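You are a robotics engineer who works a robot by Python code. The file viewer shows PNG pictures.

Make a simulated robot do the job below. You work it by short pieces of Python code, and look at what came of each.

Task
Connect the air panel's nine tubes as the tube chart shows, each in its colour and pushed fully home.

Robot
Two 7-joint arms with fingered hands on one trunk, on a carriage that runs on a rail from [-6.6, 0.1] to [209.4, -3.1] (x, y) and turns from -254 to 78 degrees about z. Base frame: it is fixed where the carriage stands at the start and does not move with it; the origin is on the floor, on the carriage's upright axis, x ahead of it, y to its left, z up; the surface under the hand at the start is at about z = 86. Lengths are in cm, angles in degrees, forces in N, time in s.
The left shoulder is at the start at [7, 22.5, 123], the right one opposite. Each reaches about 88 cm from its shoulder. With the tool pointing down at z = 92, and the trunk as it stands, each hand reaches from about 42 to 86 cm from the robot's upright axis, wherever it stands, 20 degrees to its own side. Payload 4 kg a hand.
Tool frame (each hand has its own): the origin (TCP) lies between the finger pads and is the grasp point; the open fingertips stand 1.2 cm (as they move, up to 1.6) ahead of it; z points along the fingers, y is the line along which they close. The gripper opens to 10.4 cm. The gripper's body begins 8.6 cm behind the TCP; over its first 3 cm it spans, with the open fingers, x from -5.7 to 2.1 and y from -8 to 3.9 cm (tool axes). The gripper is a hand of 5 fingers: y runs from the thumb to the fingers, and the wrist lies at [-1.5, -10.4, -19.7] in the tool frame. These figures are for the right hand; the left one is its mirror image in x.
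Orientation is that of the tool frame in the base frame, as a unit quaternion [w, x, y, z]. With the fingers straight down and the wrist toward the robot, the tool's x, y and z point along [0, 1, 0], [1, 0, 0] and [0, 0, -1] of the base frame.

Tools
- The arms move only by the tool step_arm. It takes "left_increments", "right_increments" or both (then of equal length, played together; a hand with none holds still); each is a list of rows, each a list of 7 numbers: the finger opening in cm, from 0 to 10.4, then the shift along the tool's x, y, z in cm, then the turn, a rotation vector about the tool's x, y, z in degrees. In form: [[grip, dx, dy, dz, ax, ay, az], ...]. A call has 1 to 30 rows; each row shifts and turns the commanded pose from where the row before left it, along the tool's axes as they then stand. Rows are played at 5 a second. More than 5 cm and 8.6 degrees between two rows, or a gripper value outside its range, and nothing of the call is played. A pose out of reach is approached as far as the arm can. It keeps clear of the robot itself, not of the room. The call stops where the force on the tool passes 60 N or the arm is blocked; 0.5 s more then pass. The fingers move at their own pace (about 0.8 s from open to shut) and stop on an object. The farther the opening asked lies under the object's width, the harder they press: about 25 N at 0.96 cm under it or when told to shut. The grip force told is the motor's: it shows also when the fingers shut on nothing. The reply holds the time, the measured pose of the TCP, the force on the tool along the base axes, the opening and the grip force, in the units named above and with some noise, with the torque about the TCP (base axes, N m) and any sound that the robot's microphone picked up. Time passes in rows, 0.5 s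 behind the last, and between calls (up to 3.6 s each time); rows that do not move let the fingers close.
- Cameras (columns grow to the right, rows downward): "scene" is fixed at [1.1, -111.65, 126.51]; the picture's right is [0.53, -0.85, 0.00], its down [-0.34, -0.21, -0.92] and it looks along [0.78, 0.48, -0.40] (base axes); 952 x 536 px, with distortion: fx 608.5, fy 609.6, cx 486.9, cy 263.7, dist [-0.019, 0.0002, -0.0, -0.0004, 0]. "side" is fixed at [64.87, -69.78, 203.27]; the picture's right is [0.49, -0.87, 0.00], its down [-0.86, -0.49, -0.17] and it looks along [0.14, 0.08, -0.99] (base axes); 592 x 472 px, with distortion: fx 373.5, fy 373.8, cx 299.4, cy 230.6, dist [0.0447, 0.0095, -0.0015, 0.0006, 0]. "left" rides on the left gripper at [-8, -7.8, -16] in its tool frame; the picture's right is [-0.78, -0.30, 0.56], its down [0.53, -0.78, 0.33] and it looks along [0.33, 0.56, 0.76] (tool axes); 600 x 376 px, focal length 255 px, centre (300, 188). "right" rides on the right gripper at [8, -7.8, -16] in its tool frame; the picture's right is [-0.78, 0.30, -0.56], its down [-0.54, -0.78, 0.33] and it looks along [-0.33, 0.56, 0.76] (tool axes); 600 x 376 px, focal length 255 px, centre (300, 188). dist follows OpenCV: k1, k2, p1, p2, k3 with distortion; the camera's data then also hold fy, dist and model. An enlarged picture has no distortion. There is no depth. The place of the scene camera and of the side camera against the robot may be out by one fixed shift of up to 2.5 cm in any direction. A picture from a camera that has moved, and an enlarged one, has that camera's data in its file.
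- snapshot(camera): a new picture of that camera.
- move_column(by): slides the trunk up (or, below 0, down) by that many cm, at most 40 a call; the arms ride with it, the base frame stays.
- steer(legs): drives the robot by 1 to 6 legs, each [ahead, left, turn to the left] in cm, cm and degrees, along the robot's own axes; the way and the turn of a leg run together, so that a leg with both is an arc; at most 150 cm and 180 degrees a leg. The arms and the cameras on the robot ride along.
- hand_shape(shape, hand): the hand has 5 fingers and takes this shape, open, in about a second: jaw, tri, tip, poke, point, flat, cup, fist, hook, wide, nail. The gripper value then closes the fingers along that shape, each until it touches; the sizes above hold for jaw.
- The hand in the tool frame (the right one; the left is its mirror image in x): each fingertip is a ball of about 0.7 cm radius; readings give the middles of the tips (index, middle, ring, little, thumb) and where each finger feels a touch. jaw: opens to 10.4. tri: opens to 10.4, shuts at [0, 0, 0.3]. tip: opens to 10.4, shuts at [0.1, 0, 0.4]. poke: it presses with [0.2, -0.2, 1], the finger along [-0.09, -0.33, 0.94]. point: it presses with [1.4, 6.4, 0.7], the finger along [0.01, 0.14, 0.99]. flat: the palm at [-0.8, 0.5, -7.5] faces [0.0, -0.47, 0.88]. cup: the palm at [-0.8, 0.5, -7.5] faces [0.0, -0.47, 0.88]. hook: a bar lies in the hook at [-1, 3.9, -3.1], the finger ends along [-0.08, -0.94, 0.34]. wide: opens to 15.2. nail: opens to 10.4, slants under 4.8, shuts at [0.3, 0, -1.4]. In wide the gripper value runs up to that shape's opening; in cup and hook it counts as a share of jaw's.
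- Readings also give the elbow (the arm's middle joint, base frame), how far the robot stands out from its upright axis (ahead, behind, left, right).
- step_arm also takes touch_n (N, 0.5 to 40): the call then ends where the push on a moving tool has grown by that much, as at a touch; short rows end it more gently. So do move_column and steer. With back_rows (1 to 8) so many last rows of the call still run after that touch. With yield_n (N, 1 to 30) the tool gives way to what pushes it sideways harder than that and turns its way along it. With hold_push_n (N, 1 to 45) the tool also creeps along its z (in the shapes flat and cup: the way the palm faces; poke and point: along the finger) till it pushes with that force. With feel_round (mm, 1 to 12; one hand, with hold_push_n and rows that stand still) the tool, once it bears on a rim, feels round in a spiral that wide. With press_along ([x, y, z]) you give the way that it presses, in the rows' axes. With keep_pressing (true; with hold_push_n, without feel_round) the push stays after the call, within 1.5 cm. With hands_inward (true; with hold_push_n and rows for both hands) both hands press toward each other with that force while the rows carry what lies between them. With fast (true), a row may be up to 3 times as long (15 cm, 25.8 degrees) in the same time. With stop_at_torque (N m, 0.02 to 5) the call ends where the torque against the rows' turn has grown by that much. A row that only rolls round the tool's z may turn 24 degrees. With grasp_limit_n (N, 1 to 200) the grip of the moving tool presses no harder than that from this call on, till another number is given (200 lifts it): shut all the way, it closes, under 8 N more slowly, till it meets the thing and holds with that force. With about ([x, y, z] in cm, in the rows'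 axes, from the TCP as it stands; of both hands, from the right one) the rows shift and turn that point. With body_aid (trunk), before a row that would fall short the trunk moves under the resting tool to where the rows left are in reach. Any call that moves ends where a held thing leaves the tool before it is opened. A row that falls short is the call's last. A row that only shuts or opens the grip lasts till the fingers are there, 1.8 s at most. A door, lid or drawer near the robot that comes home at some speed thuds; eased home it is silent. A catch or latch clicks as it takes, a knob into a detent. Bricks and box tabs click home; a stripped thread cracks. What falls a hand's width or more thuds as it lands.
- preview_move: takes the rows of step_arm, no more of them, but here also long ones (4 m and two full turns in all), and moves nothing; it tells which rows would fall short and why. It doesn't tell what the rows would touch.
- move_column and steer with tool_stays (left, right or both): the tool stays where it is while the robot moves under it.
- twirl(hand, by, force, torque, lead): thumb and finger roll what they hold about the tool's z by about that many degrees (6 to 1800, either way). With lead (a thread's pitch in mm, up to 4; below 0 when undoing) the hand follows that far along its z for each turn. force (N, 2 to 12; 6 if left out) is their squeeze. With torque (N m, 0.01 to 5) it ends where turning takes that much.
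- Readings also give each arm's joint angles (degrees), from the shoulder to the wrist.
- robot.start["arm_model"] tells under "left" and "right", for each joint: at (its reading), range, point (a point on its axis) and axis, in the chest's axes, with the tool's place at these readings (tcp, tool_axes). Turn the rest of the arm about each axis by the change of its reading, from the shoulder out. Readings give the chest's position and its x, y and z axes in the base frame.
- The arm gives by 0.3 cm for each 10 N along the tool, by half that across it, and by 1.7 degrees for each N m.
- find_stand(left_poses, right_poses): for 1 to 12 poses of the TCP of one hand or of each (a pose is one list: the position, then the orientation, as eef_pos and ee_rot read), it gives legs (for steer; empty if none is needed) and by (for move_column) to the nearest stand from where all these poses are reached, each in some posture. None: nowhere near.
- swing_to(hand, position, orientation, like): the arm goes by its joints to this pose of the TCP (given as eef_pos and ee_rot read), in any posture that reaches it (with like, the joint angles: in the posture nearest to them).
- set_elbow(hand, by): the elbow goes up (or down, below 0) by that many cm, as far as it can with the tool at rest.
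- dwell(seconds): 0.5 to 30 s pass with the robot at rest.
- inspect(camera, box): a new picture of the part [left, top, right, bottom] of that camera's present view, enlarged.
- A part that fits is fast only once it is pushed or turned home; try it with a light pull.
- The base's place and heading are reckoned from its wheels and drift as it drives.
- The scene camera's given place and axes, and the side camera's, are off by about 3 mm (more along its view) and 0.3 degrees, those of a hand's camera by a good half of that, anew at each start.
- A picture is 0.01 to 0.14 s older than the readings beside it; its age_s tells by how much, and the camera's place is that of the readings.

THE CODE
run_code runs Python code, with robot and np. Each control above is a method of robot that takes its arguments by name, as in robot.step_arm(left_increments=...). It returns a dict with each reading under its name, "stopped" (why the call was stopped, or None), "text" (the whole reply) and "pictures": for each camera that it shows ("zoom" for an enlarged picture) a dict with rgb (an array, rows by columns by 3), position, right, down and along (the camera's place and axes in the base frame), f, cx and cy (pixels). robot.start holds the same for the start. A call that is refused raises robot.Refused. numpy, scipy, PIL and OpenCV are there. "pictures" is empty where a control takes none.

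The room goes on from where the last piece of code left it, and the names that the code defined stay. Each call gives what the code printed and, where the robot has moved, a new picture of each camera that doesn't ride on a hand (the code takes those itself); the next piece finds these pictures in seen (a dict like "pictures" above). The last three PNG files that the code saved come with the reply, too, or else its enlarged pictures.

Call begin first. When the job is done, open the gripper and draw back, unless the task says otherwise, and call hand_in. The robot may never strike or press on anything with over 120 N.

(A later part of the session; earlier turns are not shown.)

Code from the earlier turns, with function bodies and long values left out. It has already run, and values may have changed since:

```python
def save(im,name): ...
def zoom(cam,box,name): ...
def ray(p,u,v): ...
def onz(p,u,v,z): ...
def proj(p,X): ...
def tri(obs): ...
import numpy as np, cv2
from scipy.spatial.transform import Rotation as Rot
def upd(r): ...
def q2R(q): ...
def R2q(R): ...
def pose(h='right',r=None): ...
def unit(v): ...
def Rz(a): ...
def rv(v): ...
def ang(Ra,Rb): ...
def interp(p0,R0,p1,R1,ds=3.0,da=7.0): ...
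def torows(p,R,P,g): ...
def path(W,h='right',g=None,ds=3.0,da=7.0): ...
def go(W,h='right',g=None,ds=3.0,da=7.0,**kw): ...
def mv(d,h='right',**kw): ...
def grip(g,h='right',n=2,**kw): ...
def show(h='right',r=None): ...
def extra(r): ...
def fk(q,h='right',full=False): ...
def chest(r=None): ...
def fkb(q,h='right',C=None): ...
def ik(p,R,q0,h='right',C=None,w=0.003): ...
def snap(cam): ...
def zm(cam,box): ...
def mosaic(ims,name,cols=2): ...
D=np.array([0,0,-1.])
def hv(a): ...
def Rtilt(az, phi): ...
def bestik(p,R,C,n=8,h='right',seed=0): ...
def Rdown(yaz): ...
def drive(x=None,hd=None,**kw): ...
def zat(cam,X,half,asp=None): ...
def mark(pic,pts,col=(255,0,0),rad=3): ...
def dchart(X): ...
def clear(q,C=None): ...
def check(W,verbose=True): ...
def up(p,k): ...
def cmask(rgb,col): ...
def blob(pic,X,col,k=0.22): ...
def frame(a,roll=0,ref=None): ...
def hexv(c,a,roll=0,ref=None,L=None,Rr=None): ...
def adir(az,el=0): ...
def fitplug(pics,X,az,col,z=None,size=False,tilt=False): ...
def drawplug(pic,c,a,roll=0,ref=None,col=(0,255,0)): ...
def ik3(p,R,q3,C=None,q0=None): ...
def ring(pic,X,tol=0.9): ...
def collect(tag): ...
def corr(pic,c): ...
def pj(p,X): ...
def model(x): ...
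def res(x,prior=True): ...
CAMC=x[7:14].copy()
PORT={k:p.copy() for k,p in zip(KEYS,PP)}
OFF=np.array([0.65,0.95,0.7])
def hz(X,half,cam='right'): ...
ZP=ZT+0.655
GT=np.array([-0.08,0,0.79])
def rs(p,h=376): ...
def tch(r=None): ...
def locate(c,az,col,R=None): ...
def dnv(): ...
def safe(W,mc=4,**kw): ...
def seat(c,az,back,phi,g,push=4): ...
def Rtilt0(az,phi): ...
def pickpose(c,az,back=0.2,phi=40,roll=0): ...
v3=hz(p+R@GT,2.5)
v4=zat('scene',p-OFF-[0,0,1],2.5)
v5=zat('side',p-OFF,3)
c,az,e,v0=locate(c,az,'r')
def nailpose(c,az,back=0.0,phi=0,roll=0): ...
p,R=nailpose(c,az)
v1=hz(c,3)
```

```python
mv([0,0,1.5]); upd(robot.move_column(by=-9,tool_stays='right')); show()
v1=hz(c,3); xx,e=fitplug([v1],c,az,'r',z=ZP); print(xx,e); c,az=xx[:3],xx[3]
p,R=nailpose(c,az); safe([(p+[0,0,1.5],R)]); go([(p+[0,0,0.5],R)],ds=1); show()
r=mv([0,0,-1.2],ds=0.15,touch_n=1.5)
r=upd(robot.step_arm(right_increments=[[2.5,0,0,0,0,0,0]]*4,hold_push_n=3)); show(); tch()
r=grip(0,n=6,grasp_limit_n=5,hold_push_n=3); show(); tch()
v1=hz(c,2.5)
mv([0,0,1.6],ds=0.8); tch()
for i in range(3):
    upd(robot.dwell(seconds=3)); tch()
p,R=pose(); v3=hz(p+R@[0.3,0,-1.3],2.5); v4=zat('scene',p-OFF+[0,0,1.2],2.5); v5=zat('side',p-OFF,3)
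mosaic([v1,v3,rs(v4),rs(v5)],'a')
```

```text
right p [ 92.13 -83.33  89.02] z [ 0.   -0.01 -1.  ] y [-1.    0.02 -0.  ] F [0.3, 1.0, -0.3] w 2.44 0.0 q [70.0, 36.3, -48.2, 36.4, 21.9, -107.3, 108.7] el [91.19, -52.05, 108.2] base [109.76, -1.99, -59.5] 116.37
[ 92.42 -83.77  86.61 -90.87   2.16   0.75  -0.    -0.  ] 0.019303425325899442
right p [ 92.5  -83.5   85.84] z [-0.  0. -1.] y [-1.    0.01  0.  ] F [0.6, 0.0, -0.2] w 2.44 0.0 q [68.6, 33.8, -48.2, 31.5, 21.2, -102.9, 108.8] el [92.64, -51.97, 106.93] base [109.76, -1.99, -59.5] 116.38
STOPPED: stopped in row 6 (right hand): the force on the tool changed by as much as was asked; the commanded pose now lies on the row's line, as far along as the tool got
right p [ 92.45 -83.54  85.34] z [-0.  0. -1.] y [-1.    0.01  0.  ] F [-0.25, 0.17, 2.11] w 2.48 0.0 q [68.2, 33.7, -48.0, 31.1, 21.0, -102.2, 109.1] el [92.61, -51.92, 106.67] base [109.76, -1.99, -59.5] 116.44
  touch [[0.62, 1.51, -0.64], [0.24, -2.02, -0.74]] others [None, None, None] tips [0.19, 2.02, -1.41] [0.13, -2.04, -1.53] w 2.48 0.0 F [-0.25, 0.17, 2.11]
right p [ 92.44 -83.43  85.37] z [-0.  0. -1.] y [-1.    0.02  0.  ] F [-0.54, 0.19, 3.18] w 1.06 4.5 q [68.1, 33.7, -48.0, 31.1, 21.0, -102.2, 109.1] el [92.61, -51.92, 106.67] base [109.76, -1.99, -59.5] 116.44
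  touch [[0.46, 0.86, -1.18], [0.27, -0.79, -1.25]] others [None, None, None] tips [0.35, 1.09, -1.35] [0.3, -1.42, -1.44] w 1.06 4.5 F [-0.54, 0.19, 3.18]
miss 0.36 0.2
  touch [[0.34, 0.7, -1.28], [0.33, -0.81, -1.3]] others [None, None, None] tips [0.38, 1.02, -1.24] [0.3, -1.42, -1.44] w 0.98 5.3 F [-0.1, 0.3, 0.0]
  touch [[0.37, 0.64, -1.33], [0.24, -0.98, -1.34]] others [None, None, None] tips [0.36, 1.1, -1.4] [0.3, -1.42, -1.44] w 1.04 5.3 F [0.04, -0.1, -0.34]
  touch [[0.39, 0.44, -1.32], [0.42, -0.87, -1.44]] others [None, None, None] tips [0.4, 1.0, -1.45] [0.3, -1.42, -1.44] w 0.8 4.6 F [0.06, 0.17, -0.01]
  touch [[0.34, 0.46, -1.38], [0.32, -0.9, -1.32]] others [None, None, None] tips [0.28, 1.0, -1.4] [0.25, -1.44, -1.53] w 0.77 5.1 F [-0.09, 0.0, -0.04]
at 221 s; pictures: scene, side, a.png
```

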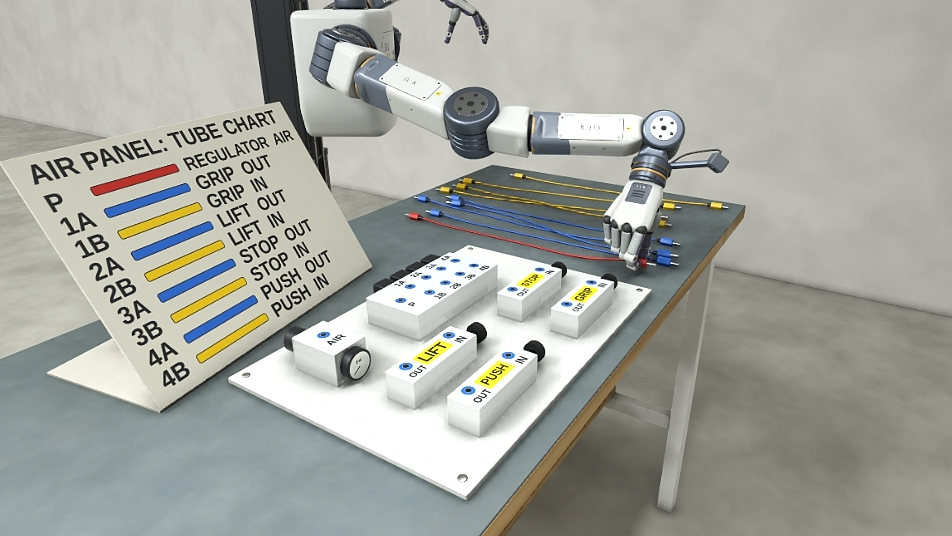

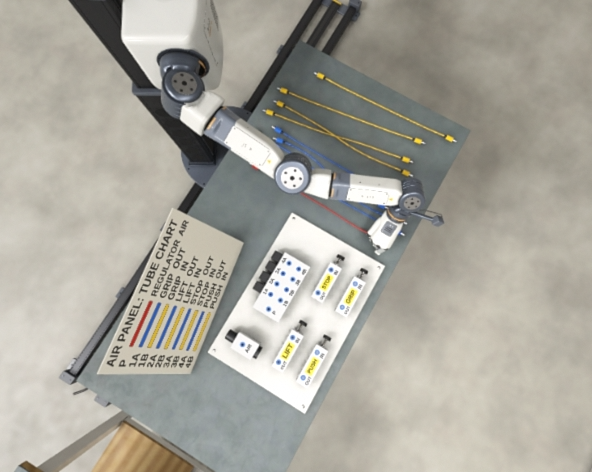

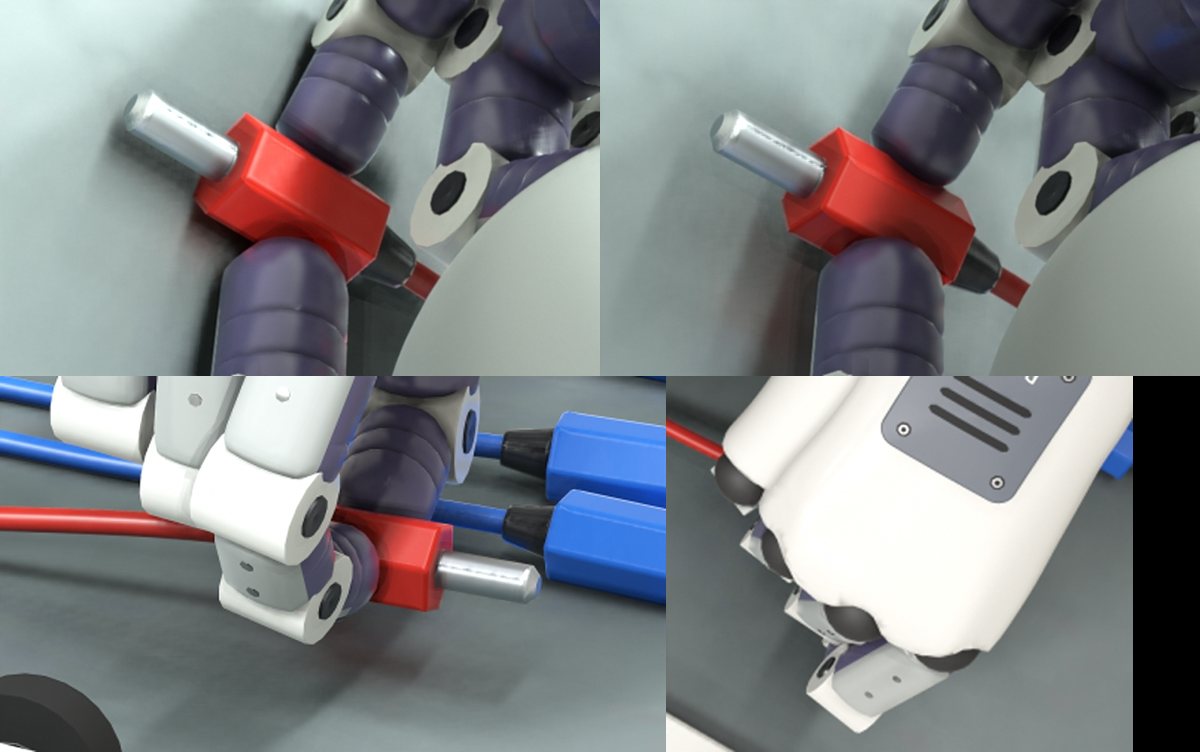

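```python
for F in (10,16,25):
    r=grip(0,n=4,grasp_limit_n=F); tch()
upd(robot.dwell(seconds=5)); tch()
p,R=pose(); v0=hz(p+R@[0.3,0,-1.3],2.5)
grip(0,n=2,grasp_limit_n=5); r=mv([0,0,-2],ds=0.2,touch_n=1.5); grip(2.5,n=2); mv([0,0,2.5])
p,R=nailpose(c,az,0.4,30); safe([(p+[0,0,2.5]-hv(az)*1.5,R)])
c,az,e,v1=locate(c,az,'r'); print(c,az,e)
p,R=nailpose(c,az,0.4,30); go([(p+[0,0,0.7],R)],ds=1); show()
r=mv([0,0,-1.2],ds=0.15,touch_n=1.5)
r=upd(robot.step_arm(right_increments=[[2.5,0,0,0,0,0,0]]*4,hold_push_n=3,press_along=dnv())); show(); tch()
r=grip(0,n=6,grasp_limit_n=5,hold_push_n=3,press_along=dnv()); show(); tch()
v1=hz(c,2.5)
mv([0,0,1.6],ds=0.8); tch()
for i in range(3):
    upd(robot.dwell(seconds=3)); tch()
p,R=pose(); v3=hz(p+R@[0.6,0,-1.1],2.5); v4=zat('scene',p+R@[0,0,-1.3]-OFF,2.5)
mosaic([v0,v1,v3,rs(v4)],'a')
```

```text
touch [[0.2, 0.4, -1.33], [0.27, -0.94, -1.34]] others [None, None, None] tips [0.4, 0.92, -1.39] [0.25, -1.29, -1.56] w 0.78 10.0 F [-0.24, 0.17, -0.34]
  touch [[0.22, 0.48, -1.18], [0.37, -0.8, -1.41]] others [None, None, None] tips [0.4, 0.92, -1.39] [0.27, -1.27, -1.46] w 0.69 16.1 F [-0.03, 0.15, -0.13]
  touch [[0.24, 0.45, -1.19], [0.23, -0.75, -1.3]] others [None, None, None] tips [0.4, 0.92, -1.39] [0.27, -1.27, -1.46] w 0.62 25.4 F [0.01, 0.13, -0.25]
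  touch [[0.22, 0.37, -1.18], [0.2, -0.76, -1.36]] others [None, None, None] tips [0.4, 0.92, -1.39] [0.27, -1.27, -1.46] w 0.62 25.0 F [-0.09, 0.07, -0.27]
STOPPED: stopped in row 8 (right hand): the force on the tool changed by as much as was asked; the commanded pose now lies on the row's line, as far along as the tool got
[ 92.77 -83.85  86.61] -90.59468046339033 0.017346790525139797
miss 0.36 0.4
right p [ 92.76 -83.62  85.93] z [-0.01 -0.5  -0.87] y [-1.    0.02  0.  ] F [0.3, 0.4, 0.9] w 2.57 0.1 q [49.1, 46.6, -43.6, 70.0, 13.9, -99.0, 137.9] el [83.25, -47.97, 101.44] base [109.76, -1.98, -59.5] 116.55
STOPPED: stopped in row 6 (right hand): the force on the tool changed by as much as was asked; the commanded pose now lies on the row's line, as far along as the tool got
right p [ 92.74 -83.76  85.36] z [-0.01 -0.5  -0.87] y [-1.    0.02  0.  ] F [0.04, 0.23, 2.51] w 2.59 0.0 q [48.6, 46.2, -43.4, 69.3, 13.6, -98.1, 138.1] el [83.53, -47.83, 101.38] base [109.76, -1.99, -59.5] 116.54
  touch [None, [-0.13, -2.33, -0.8]] others [None, None, None] tips [0.12, 2.06, -1.42] [0.2, -2.19, -1.49] w 2.59 0.0 F [0.04, 0.23, 2.51]
right p [ 92.71 -83.74  85.32] z [-0.01 -0.5  -0.87] y [-1.    0.02  0.  ] F [0.14, 0.26, 2.77] w 0.95 4.7 q [48.6, 46.2, -43.5, 69.3, 13.6, -98.1, 138.1] el [83.53, -47.83, 101.38] base [109.76, -1.99, -59.5] 116.56
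  touch [[0.31, 0.54, -1.27], [0.31, -0.86, -1.24]] others [None, None, None] tips [0.39, 1.08, -1.39] [0.28, -1.36, -1.58] w 0.95 4.7 F [0.14, 0.26, 2.77]
  touch [[0.2, 0.6, -1.16], [0.34, -0.92, -1.1]] others [None, None, None] tips [0.31, 1.11, -1.26] [0.28, -1.36, -1.58] w 0.88 3.5 F [0.1, 0.3, 0.2]
  touch [[0.28, 0.52, -1.12], [0.36, -0.82, -1.02]] others [None, None, None] tips [0.4, 1.08, -1.4] [0.28, -1.36, -1.58] w 0.93 3.1 F [-0.03, 0.11, -0.17]
  touch [[0.31, 0.56, -1.33], [0.39, -1.0, -1.06]] others [None, None, None] tips [0.4, 1.08, -1.4] [0.28, -1.36, -1.58] w 0.94 2.6 F [0.1, -0.11, -0.04]
  touch [[0.18, 0.67, -1.05], [0.41, -0.92, -1.0]] others [None, None, None] tips [0.3, 1.08, -1.33] [0.28, -1.36, -1.58] w 0.88 2.8 F [0.07, -0.15, -0.19]
at 251 s; pictures: scene, side, a.png
```

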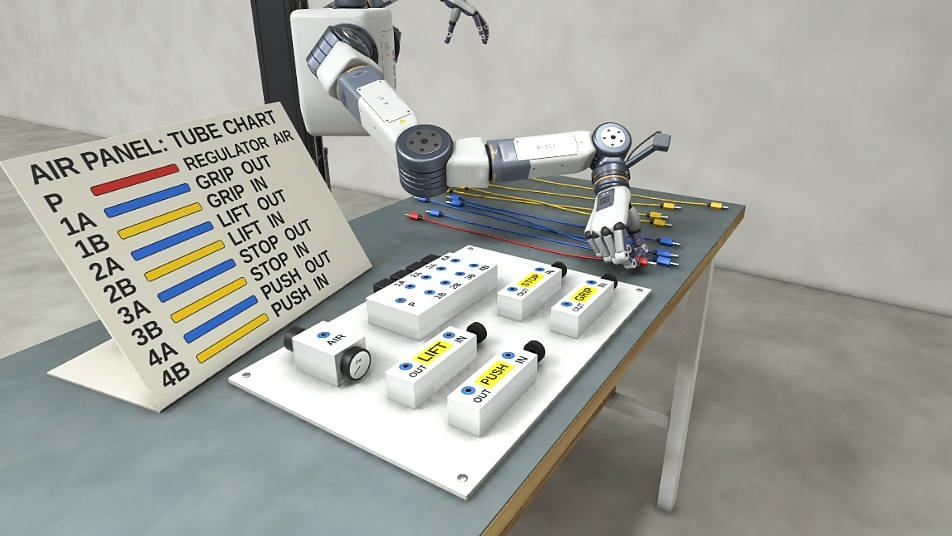

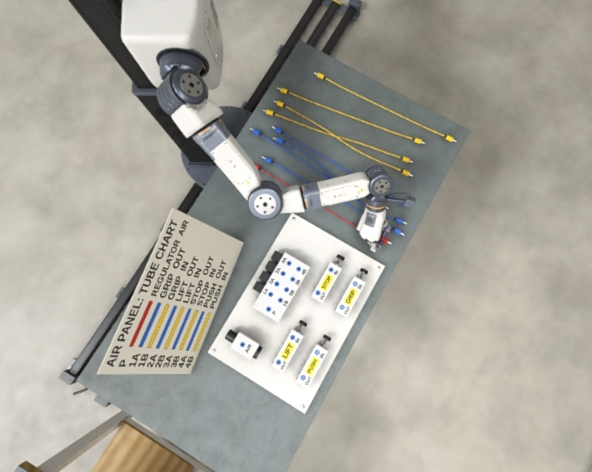

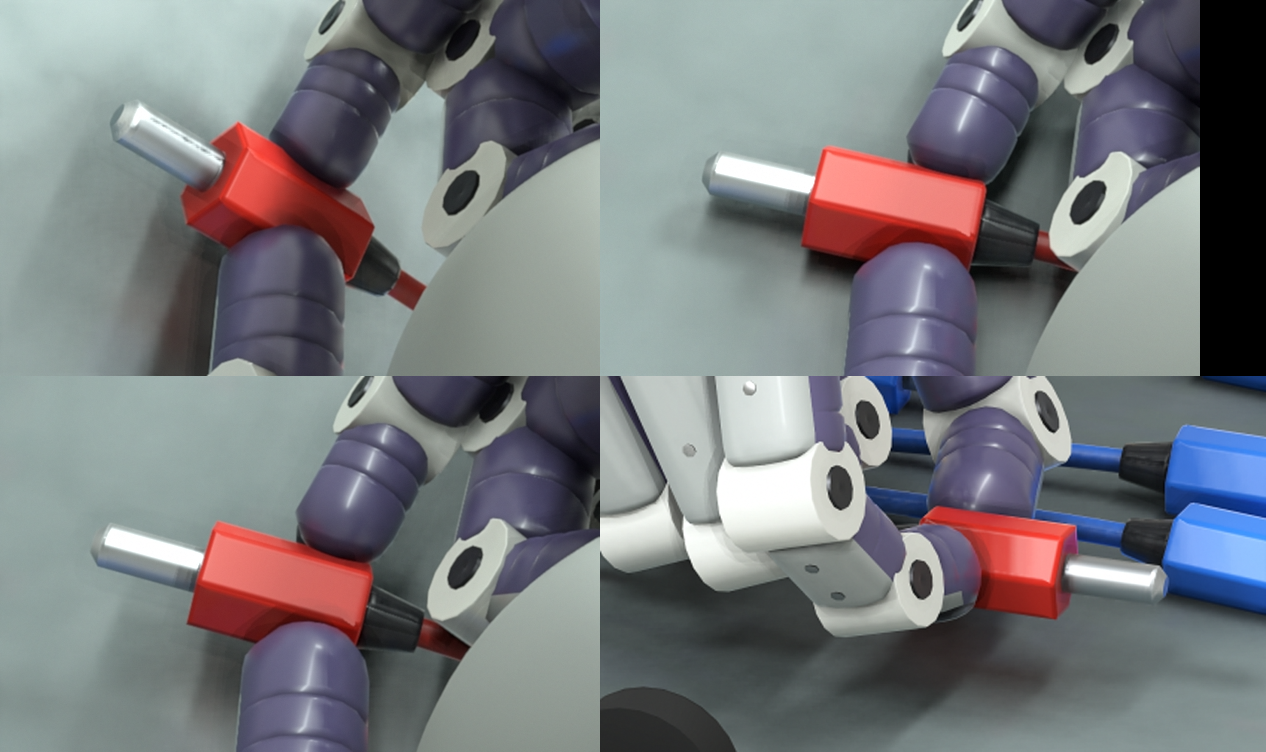

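```python
for F in (8,12,18,25):
    r=grip(0,n=5,grasp_limit_n=F); tch()
upd(robot.dwell(seconds=5)); tch()
p,R=pose(); v3=hz(p+R@[0.6,0,-1.1],2.5); v4=zat('scene',p+R@[0,0,-1.3]-OFF,2.5)
mosaic([v3,rs(v4)],'a')
```

```text
touch [[0.33, 0.69, -1.19], [0.48, -0.88, -0.97]] others [None, None, None] tips [0.43, 1.17, -1.27] [0.28, -1.36, -1.58] w 0.88 3.7 F [0.11, 0.08, -0.14]
  touch [[0.12, 0.57, -1.15], [0.42, -0.92, -1.0]] others [None, None, None] tips [0.41, 0.92, -1.31] [0.28, -1.36, -1.58] w 0.8 4.9 F [-0.05, -0.13, -0.13]
  touch [[0.33, 0.5, -0.88], [0.51, -0.83, -1.02]] others [None, None, None] tips [0.33, 0.95, -1.33] [0.31, -1.29, -1.53] w 0.64 8.5 F [-0.09, 0.06, 0.02]
  touch [[0.44, 0.52, -0.9], [0.58, -0.82, -0.99]] others [None, None, None] tips [0.43, 0.99, -1.29] [0.31, -1.29, -1.53] w 0.63 11.2 F [0.0, 0.17, -0.38]
  touch [[0.76, 0.41, -0.81], [0.7, -0.96, -0.89]] others [None, None, None] tips [0.6, 0.98, -1.26] [0.46, -1.44, -1.5] w 0.59 11.2 F [0.03, -0.06, -0.03]
at 260 s; pictures: scene, side, a.png
```

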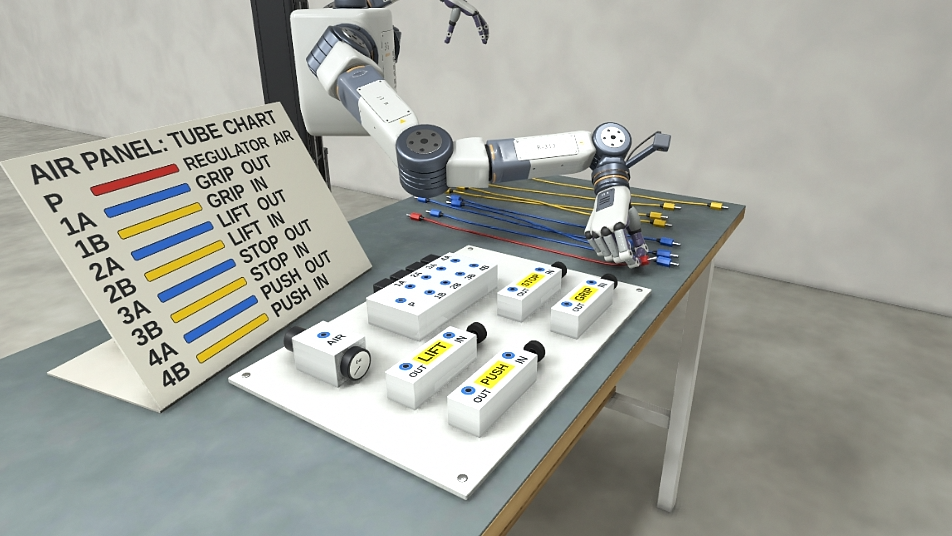

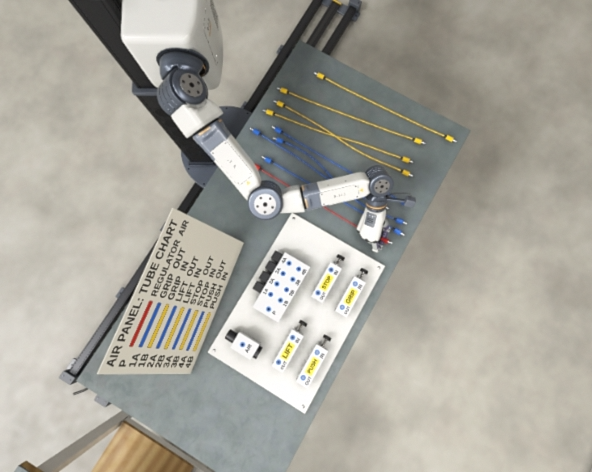

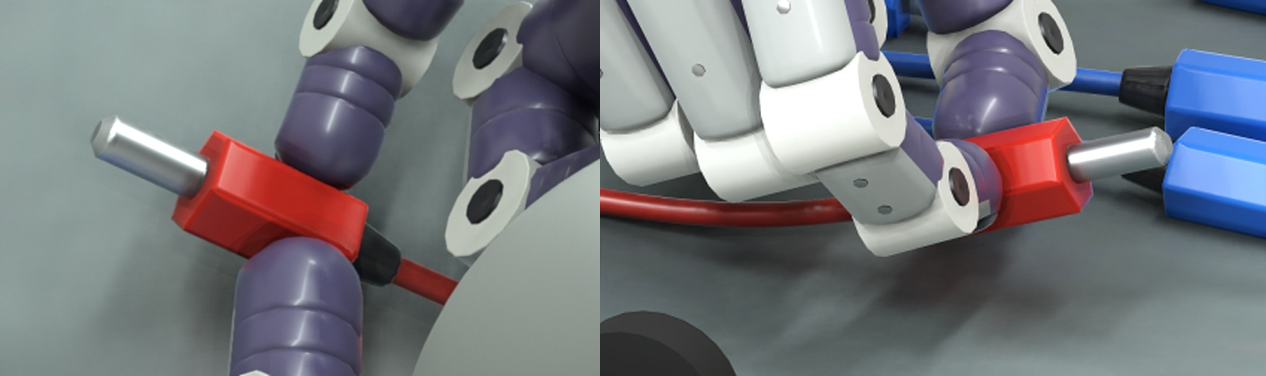

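```python
grip(0,n=1,grasp_limit_n=12)
p,R=pose(); go([(p+[-1,4,4],R)],ds=1.5); upd(robot.move_column(by=12,tool_stays='right')); show(); tch()
p,R=nailpose([88,-66,ZP+4],-90,0.4,10); check([(p,R)]); safe([(p,R)],ds=1.5,da=4); show(); tch()
h0=corr(snap('right'),CAMC); h1=hz([86.7,-70,86.5],4)
s1=zat('side',[86,-70,86],19); 
mosaic([h0,h1,s1],'a',3)
```

```text
right p [ 91.61 -79.81  90.87] z [-0.01 -0.5  -0.87] y [-1.    0.02  0.  ] F [0.2, -0.1, -0.1] w 0.72 6.0 q [38.6, 48.1, -43.7, 74.9, 13.7, -95.6, 146.0] el [80.83, -45.26, 110.99] base [109.76, -1.99, -59.5] 128.62
  touch [[0.16, 0.44, -0.84], [0.32, -0.81, -1.13]] others [None, None, None] tips [0.42, 0.97, -1.41] [0.46, -1.39, -1.53] w 0.72 6.0 F [0.2, -0.1, -0.1]
n 5 chart 4.3 ikerr 0.0 elbow z 111 jmargin 6 q [  24.   61.  -38.   98.   33. -109.  146.] | every row is in reach
right p [ 87.79 -65.43  89.37] z [ 0.   -0.17 -0.98] y [-1. -0. -0.] F [-0.2, -0.3, -0.4] w 0.72 5.5 q [23.1, 60.9, -37.2, 98.4, 33.1, -109.1, 145.3] el [73.08, -41.23, 112.89] base [109.76, -1.99, -59.5] 128.5
  touch [[0.19, 0.43, -0.96], [0.44, -0.83, -1.03]] others [None, None, None] tips [0.42, 0.97, -1.41] [0.46, -1.39, -1.53] w 0.72 5.5 F [-0.2, -0.3, -0.4]
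at 267 s; pictures: scene, side, a.png
```

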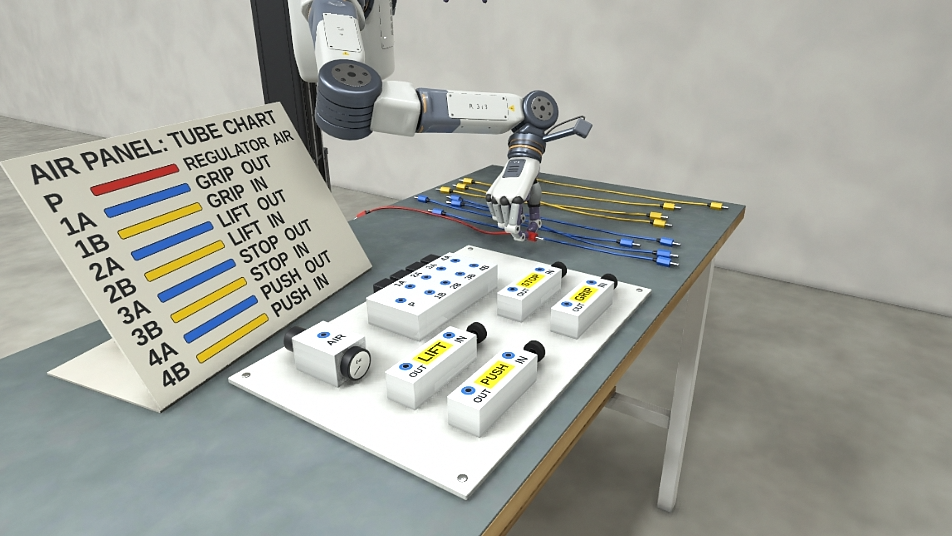

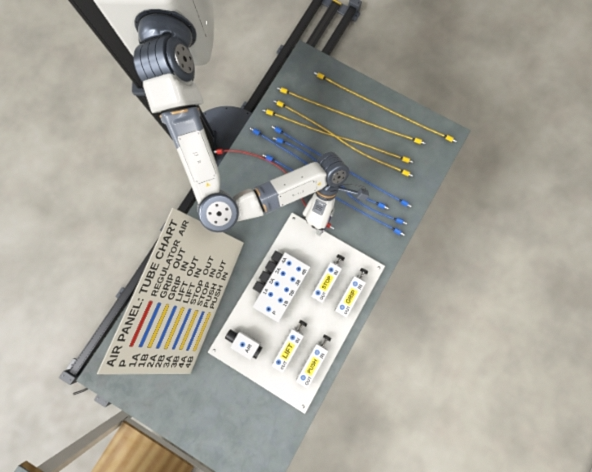

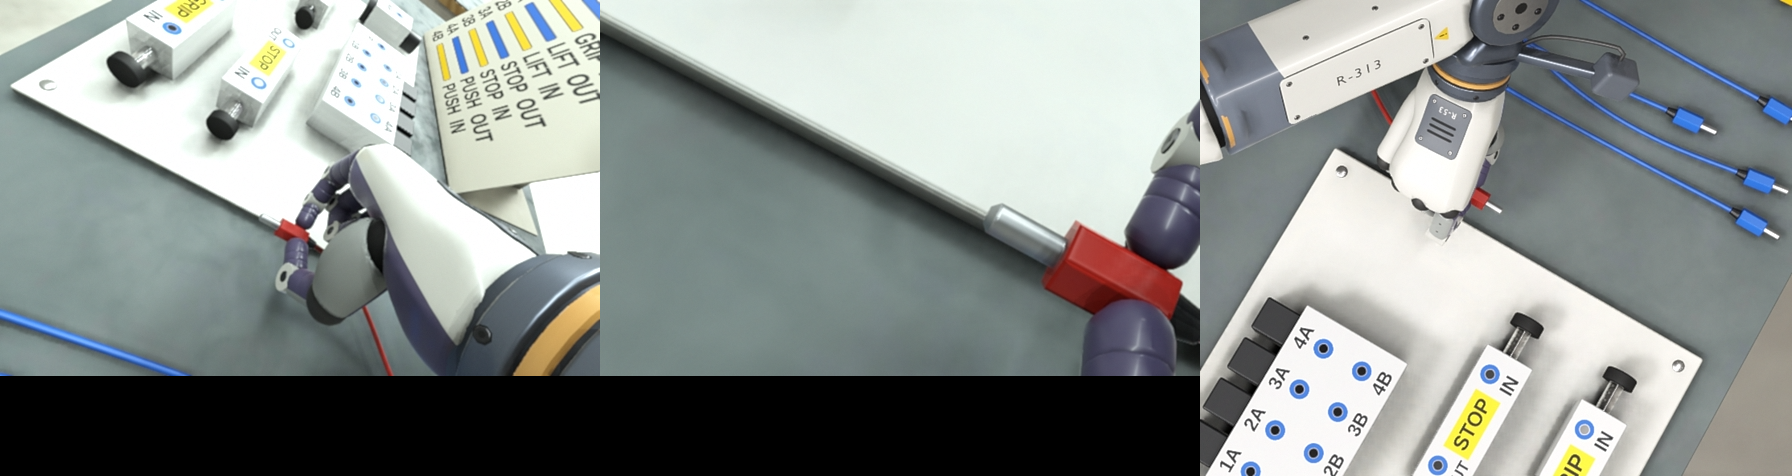

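```python
a=zm('scene',[330,170,570,280]); b=zm('side',[190,120,350,250])
mosaic([a,b],'a')
```

```text
at 268 s; pictures: a.png
```

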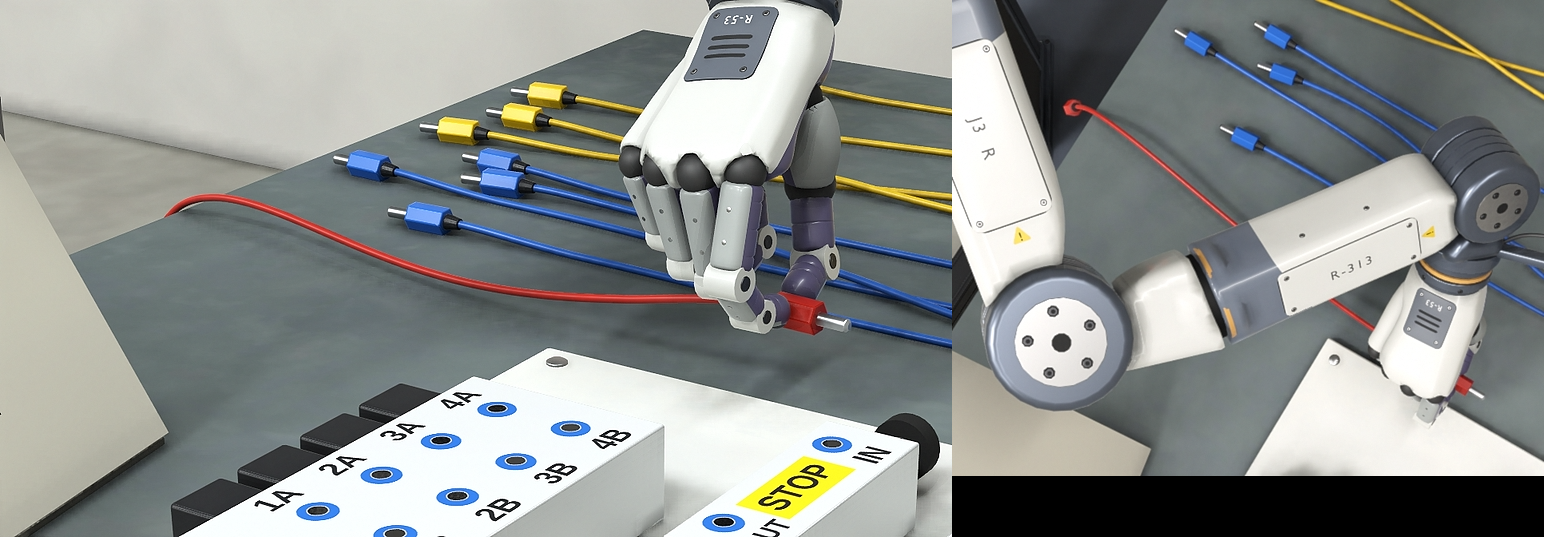

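```python
p,R=nailpose([92,-74,100],-90,0.4,15); safe([(p,R)],ds=1.0,da=3,mc=3); tch()
p,R=nailpose([92.5,-84,97],-90,0.4,15); safe([(p,R)],ds=0.7,da=3); show(); tch()
a=zm('scene',[330,150,700,300]); mosaic([a],'a')
```

```text
touch [[0.23, 0.49, -0.83], [0.01, -0.79, -0.86]] others [None, None, None] tips [0.26, 0.99, -1.33] [0.22, -1.39, -1.54] w 0.67 5.1 F [0.4, -0.9, 0.3]
right p [ 92.49 -83.53  95.96] z [ 0.   -0.26 -0.97] y [-1. -0. -0.] F [0.0, -0.2, -0.4] w 0.67 5.5 q [56.2, 42.4, -46.8, 55.5, 21.2, -100.1, 125.2] el [86.49, -49.67, 115.21] base [109.77, -1.99, -59.5] 128.58
  touch [[0.13, 0.53, -0.89], [0.01, -0.79, -0.93]] others [None, None, None] tips [0.26, 0.99, -1.33] [0.22, -1.39, -1.54] w 0.67 5.5 F [0.0, -0.2, -0.4]
at 275 s; pictures: scene, side, a.png
```

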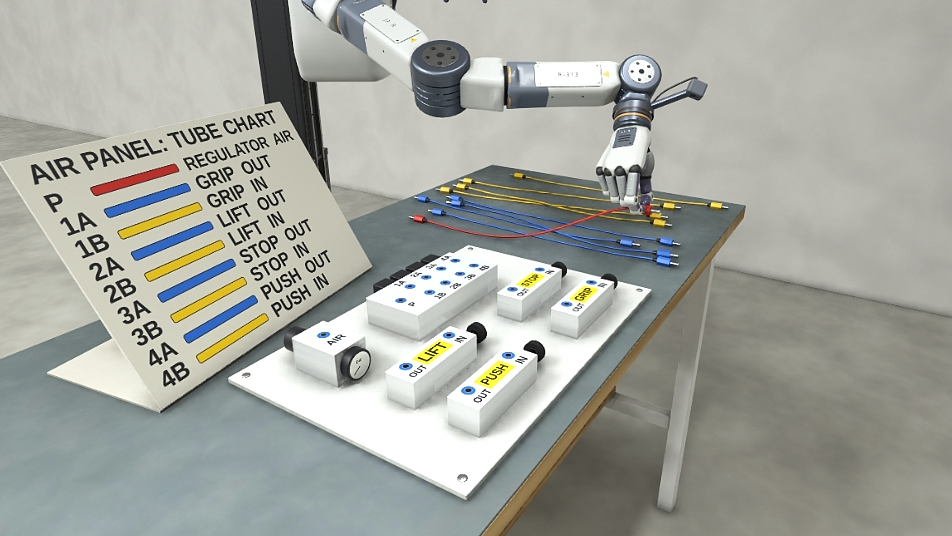

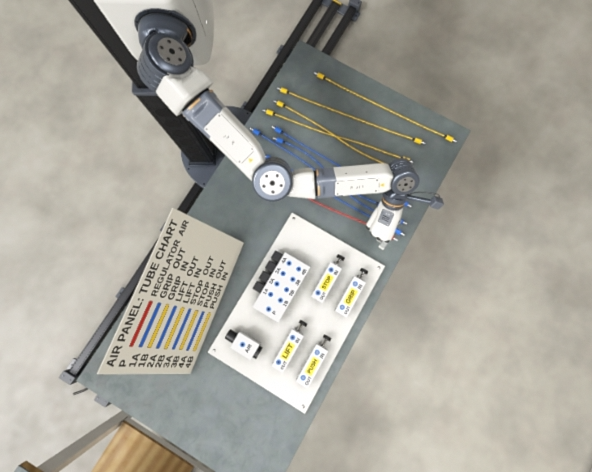

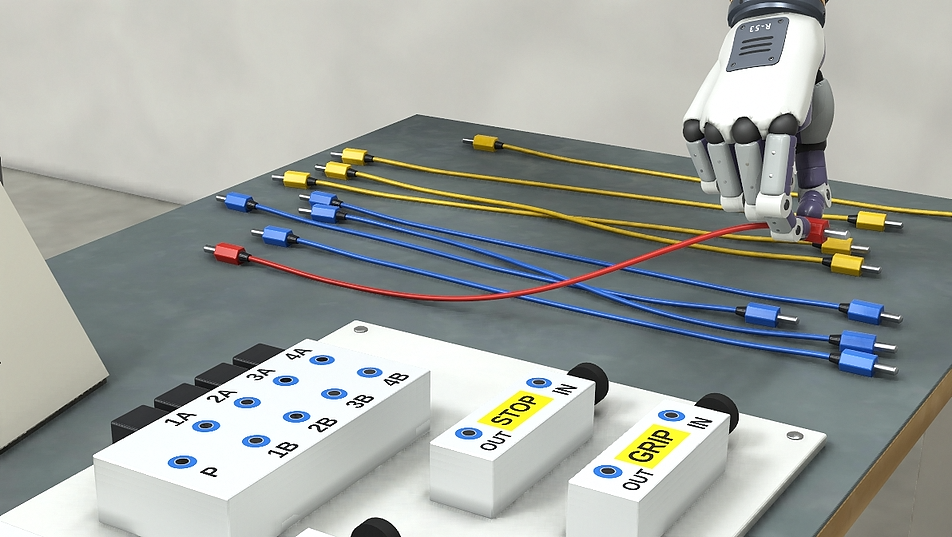

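```python
p,R=nailpose([92.3,-84,ZP+0.5],-90,0.4,15); safe([(p,R)],ds=1.2); r=mv([0,0,-1.2],ds=0.2,touch_n=1.5); grip(2.5,n=2); 
c=np.array([92.3,-84,ZP]); az=-90
def nailpick(c,az,col,phi=30,back=0.35,F=5,g=2.4):
    p,R=nailpose(c,az,back,phi); safe([(p+[0,0,2.5]-hv(az)*1.5,R)],g=g)
    c,az,e,v1=locate(c,az,col); print('located',c,round(az,1),round(e,3))
    if e>0.06: mosaic([drawplug(v1,c,adir(az))],'a'); raise RuntimeError('poor fit')
    p,R=nailpose(c,az,back,phi); go([(p+[0,0,0.7],R)],ds=1)
    r=mv([0,0,-1.4],ds=0.15,touch_n=1.5)
    r=upd(robot.step_arm(right_increments=[[g,0,0,0,0,0,0]]*4,hold_push_n=3,press_along=dnv())); print('z',pose()[0][2]-p[2]); tch()
    r=grip(0,n=6,grasp_limit_n=F,hold_push_n=3,press_along=dnv()); tch()
    mv([0,0,1.6],ds=0.8); tch()
    return c,az
mv([0,0,2.5]); c,az=nailpick(c,az,'r')
p,R=pose(); v3=hz(p+R@[0.6,0,-1.1],2.5); v4=zat('scene',p+R@[0,0,-1.3]-OFF,2.5)
mosaic([v3,rs(v4)],'a'); show()
check([([90,-80,102],None),([80,-68,106],Rtilt(-165,60)),(PORT['P']+[0,0,5],None)])
```

```text
STOPPED: stopped in row 3 (right hand): the force on the tool changed by as much as was asked; the commanded pose now lies on the row's line, as far along as the tool got
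located [ 92.75 -83.88  86.61] -95.1 0.016
STOPPED: stopped in row 7 (right hand): the force on the tool changed by as much as was asked; the commanded pose now lies on the row's line, as far along as the tool got
z 0.0039736963020544636
  touch [[-0.28, 2.12, -0.79], [-0.17, -2.17, -0.68]] others [None, None, None] tips [0.19, 1.88, -1.37] [0.31, -1.92, -1.48] w 2.35 0.0 F [0.06, 0.16, 2.19]
  touch [[0.19, 0.68, -1.2], [0.14, -0.86, -1.37]] others [None, None, None] tips [0.39, 1.08, -1.35] [0.29, -1.44, -1.47] w 0.94 4.9 F [-0.14, 0.08, 2.93]
  touch [[0.32, 0.63, -1.16], [0.22, -0.79, -1.21]] others [None, None, None] tips [0.39, 1.08, -1.35] [0.29, -1.44, -1.47] w 0.94 3.5 F [1.0, -0.2, 0.6]
right p [ 92.61 -83.93  86.95] z [-0.05 -0.5  -0.87] y [-1.    0.09  0.01] F [1.0, -0.2, 0.6] w 0.94 3.5 q [46.5, 38.1, -47.4, 52.2, 10.7, -87.3, 146.4] el [87.25, -47.3, 110.51] base [109.76, -1.99, -59.5] 128.47
n 34 chart 6.5 ikerr 0.0 elbow z 111 jmargin 5 q [ 36. 105. -93. 104.  -9. -56.  73.] | every row is in reach
at 288 s; pictures: scene, side, a.png
```

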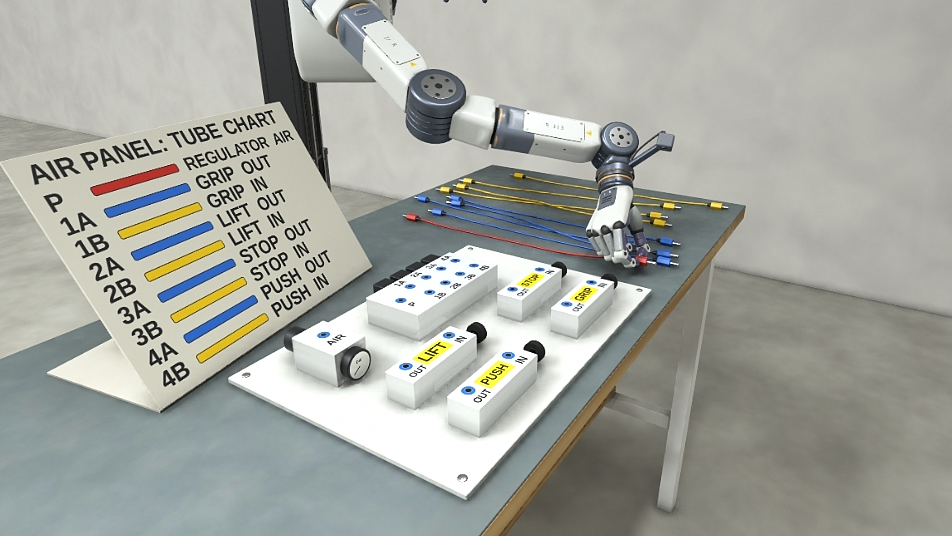

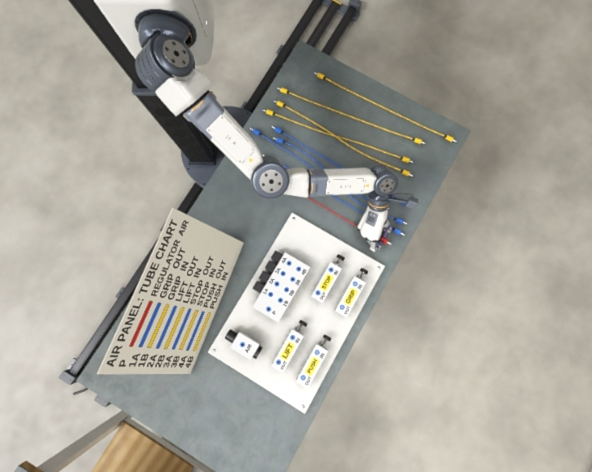

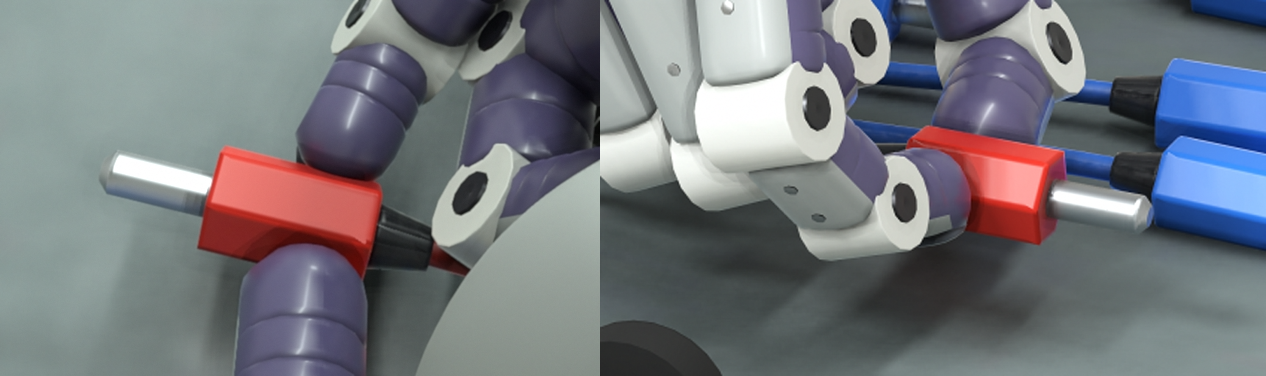

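```python
safe([([90,-80,102],None)],ds=2,da=5); tch()
safe([([80,-70,104],Rtilt(-165,60))],ds=2,da=5); tch(); show()
p,R=pose(); v3=hz(p+R@[0.6,0,-1.1],2.5); v4=zat('scene',p+R@[0,0,-1.3]-OFF,3.5)
mosaic([v3,rs(v4)],'a')
```

```text
touch [[0.2, 0.6, -1.23], [0.33, -0.77, -1.12]] others [None, None, None] tips [0.34, 1.03, -1.29] [0.29, -1.44, -1.47] w 0.89 2.9 F [0.2, -0.2, -0.1]
miss 0.32 0.3
  touch [[0.14, 0.55, -0.94], [0.1, -0.76, -0.89]] others [None, None, None] tips [0.3, 0.97, -1.34] [0.29, -1.44, -1.47] w 0.86 2.7 F [-0.4, 0.0, 0.3]
right p [ 80.24 -70.16 103.86] z [-0.84 -0.22 -0.5 ] y [ 0.25 -0.97  0.  ] F [-0.4, 0.0, 0.3] w 0.86 2.7 q [47.3, 83.8, -69.0, 114.5, 11.1, -88.9, 38.1] el [67.26, -39.84, 125.25] base [109.76, -1.99, -59.5] 128.42
at 296 s; pictures: scene, side, a.png
```

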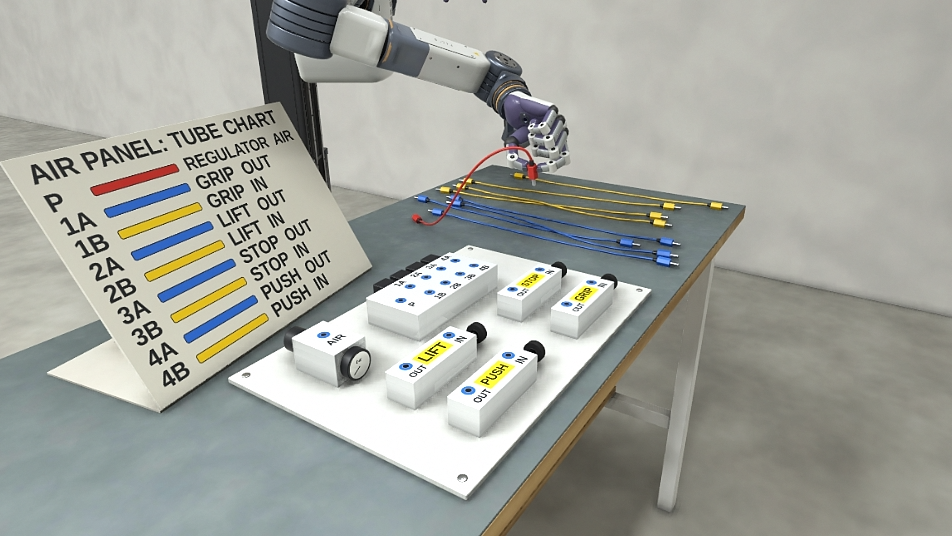

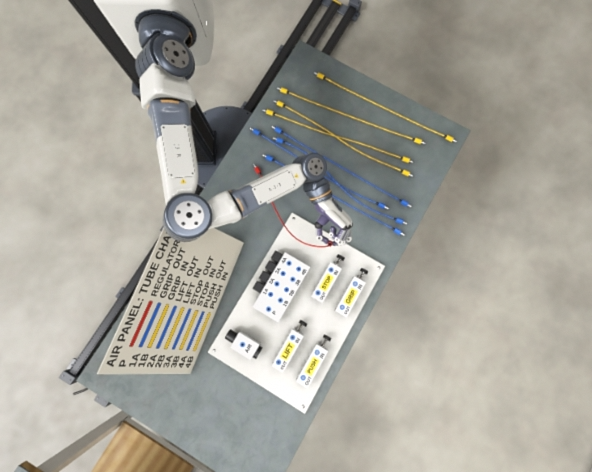

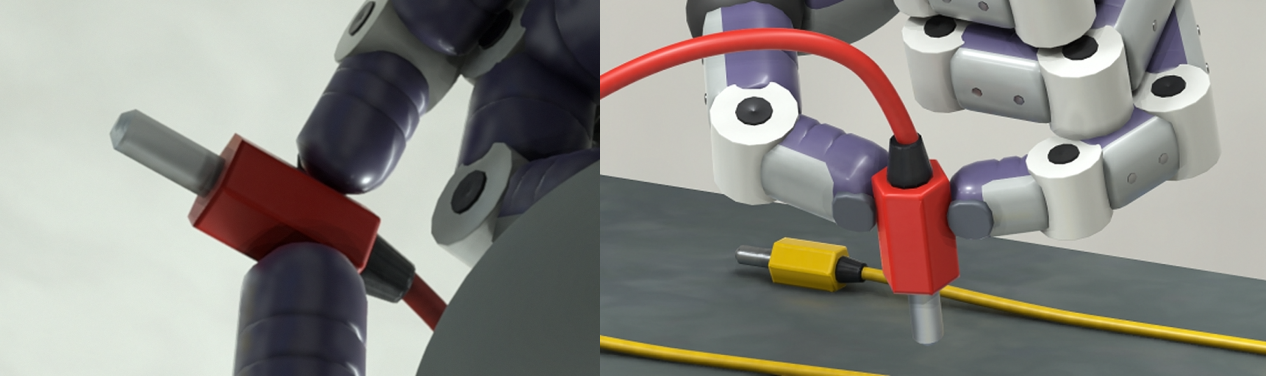

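```python
safe([([90,-78,106],Rtilt0(-90,10))],ds=2,da=5); tch(); show()
def body(q,h,C=None):
    P,T,pts=fkb(q,h,C); s=1 if h=='right' else -1
    sh,el,wr=pts[1],pts[3],pts[5]; t=lambda v:P+T@(np.array(v)*[s,1,1])
    caps=[(sh,el,6),(el,wr,5.5),(wr,t([-1.5,-3.5,-10.5]),4.5),(t([-1.5,-3.5,-10.5]),t([-1.6,1.5,-6]),3.8),(t([9,-8.3,-17]),t([9,-8.3,-17]),2.5),(t([0,-7,-15]),t([9,-8.3,-17]),1),(t([0.3,-4.5,-6]),t([0.2,-2.5,-1.5]),1.4)]
    if h=='left': caps+=[(t([1.3,4.7,-8]),t([1.4,6.3,0]),0.9)]
    else: caps+=[(t([0.5,3.3,-3.6]),t([0.2,1.5,0]),0.9)]
    return caps
def capd(A,B):
    ts=np.linspace(0,1,9)[:,None]; m=(99,None)
    for i,(a,b,r1) in enumerate(A):
        X=a+(b-a)*ts
        for j,(c_,d_,r2) in enumerate(B):
            Y=c_+(d_-c_)*ts; d=np.sqrt(((X[:,None]-Y[None])**2).sum(2)).min()-r1-r2
            if d<m[0]: m=(d,(i,j))
    return m
FD=unit([-0.01,0.14,0.99]); FT=np.array([-1.4,6.4,0.7])
def pegpose(tip,az,el=5):
    f=adir(az,el); x=unit(D-(D@f)*f); B=np.stack([x,np.cross(f,x),f],1)
    x0=unit(np.array([1.,0,0])-FD[0]*FD); A=np.stack([x0,np.cross(FD,x0),FD],1)
    R=B@A.T; return np.array(tip,float)-R@FT,R
for tip,az in [([95,-66,101],-165),([110,-60,106],-165),([84,-64,102],-150),([90,-68,102],-150)]:
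    p,R=pegpose(tip,az); o=bestik(p,R,None,10,'left')
    print(tip,az,[(round(a),np.round(b),np.round(c_)) for a,b,c_ in o[:3]])
show('left')
```

```text
touch [[0.05, 0.49, -0.87], [0.12, -0.82, -0.85]] others [None, None, None] tips [0.3, 0.97, -1.34] [0.29, -1.44, -1.47] w 0.86 2.9 F [1.0, 0.2, 0.2]
right p [ 89.92 -78.03 105.96] z [-0.   -0.17 -0.99] y [-1.   -0.01  0.  ] F [1.0, 0.2, 0.2] w 0.86 2.9 q [65.7, 57.5, -58.1, 76.3, 39.1, -115.1, 127.3] el [79.23, -49.08, 121.4] base [109.77, -1.99, -59.5] 128.44
[95, -66, 101] -165 []
[110, -60, 106] -165 [(32, array([  58.,    9.,  -96.,   82., -113.,  -18.,  -96.]), array([150., -19., 110.])), (30, array([  64.,    7., -105.,   82.,   79.,   25.,   79.]), array([150., -21., 113.])), (30, array([  66.,    7., -107.,   82.,  -98.,  -26., -102.]), array([150., -22., 114.]))]
[84, -64, 102] -150 []
[90, -68, 102] -150 []
left p [171.31   2.21 127.54] z [-0.  0. -1.] y [ 0.51 -0.86 -0.  ] F [0.5, 0.9, -0.3] w 10.36 0.0 q [78.2, 125.4, -50.7, 111.9, 113.2, -77.8, -6.6] el [148.02, 33.52, 133.74] base [109.77, -1.99, -59.5] 128.44
at 302 s; pictures: scene, side
```

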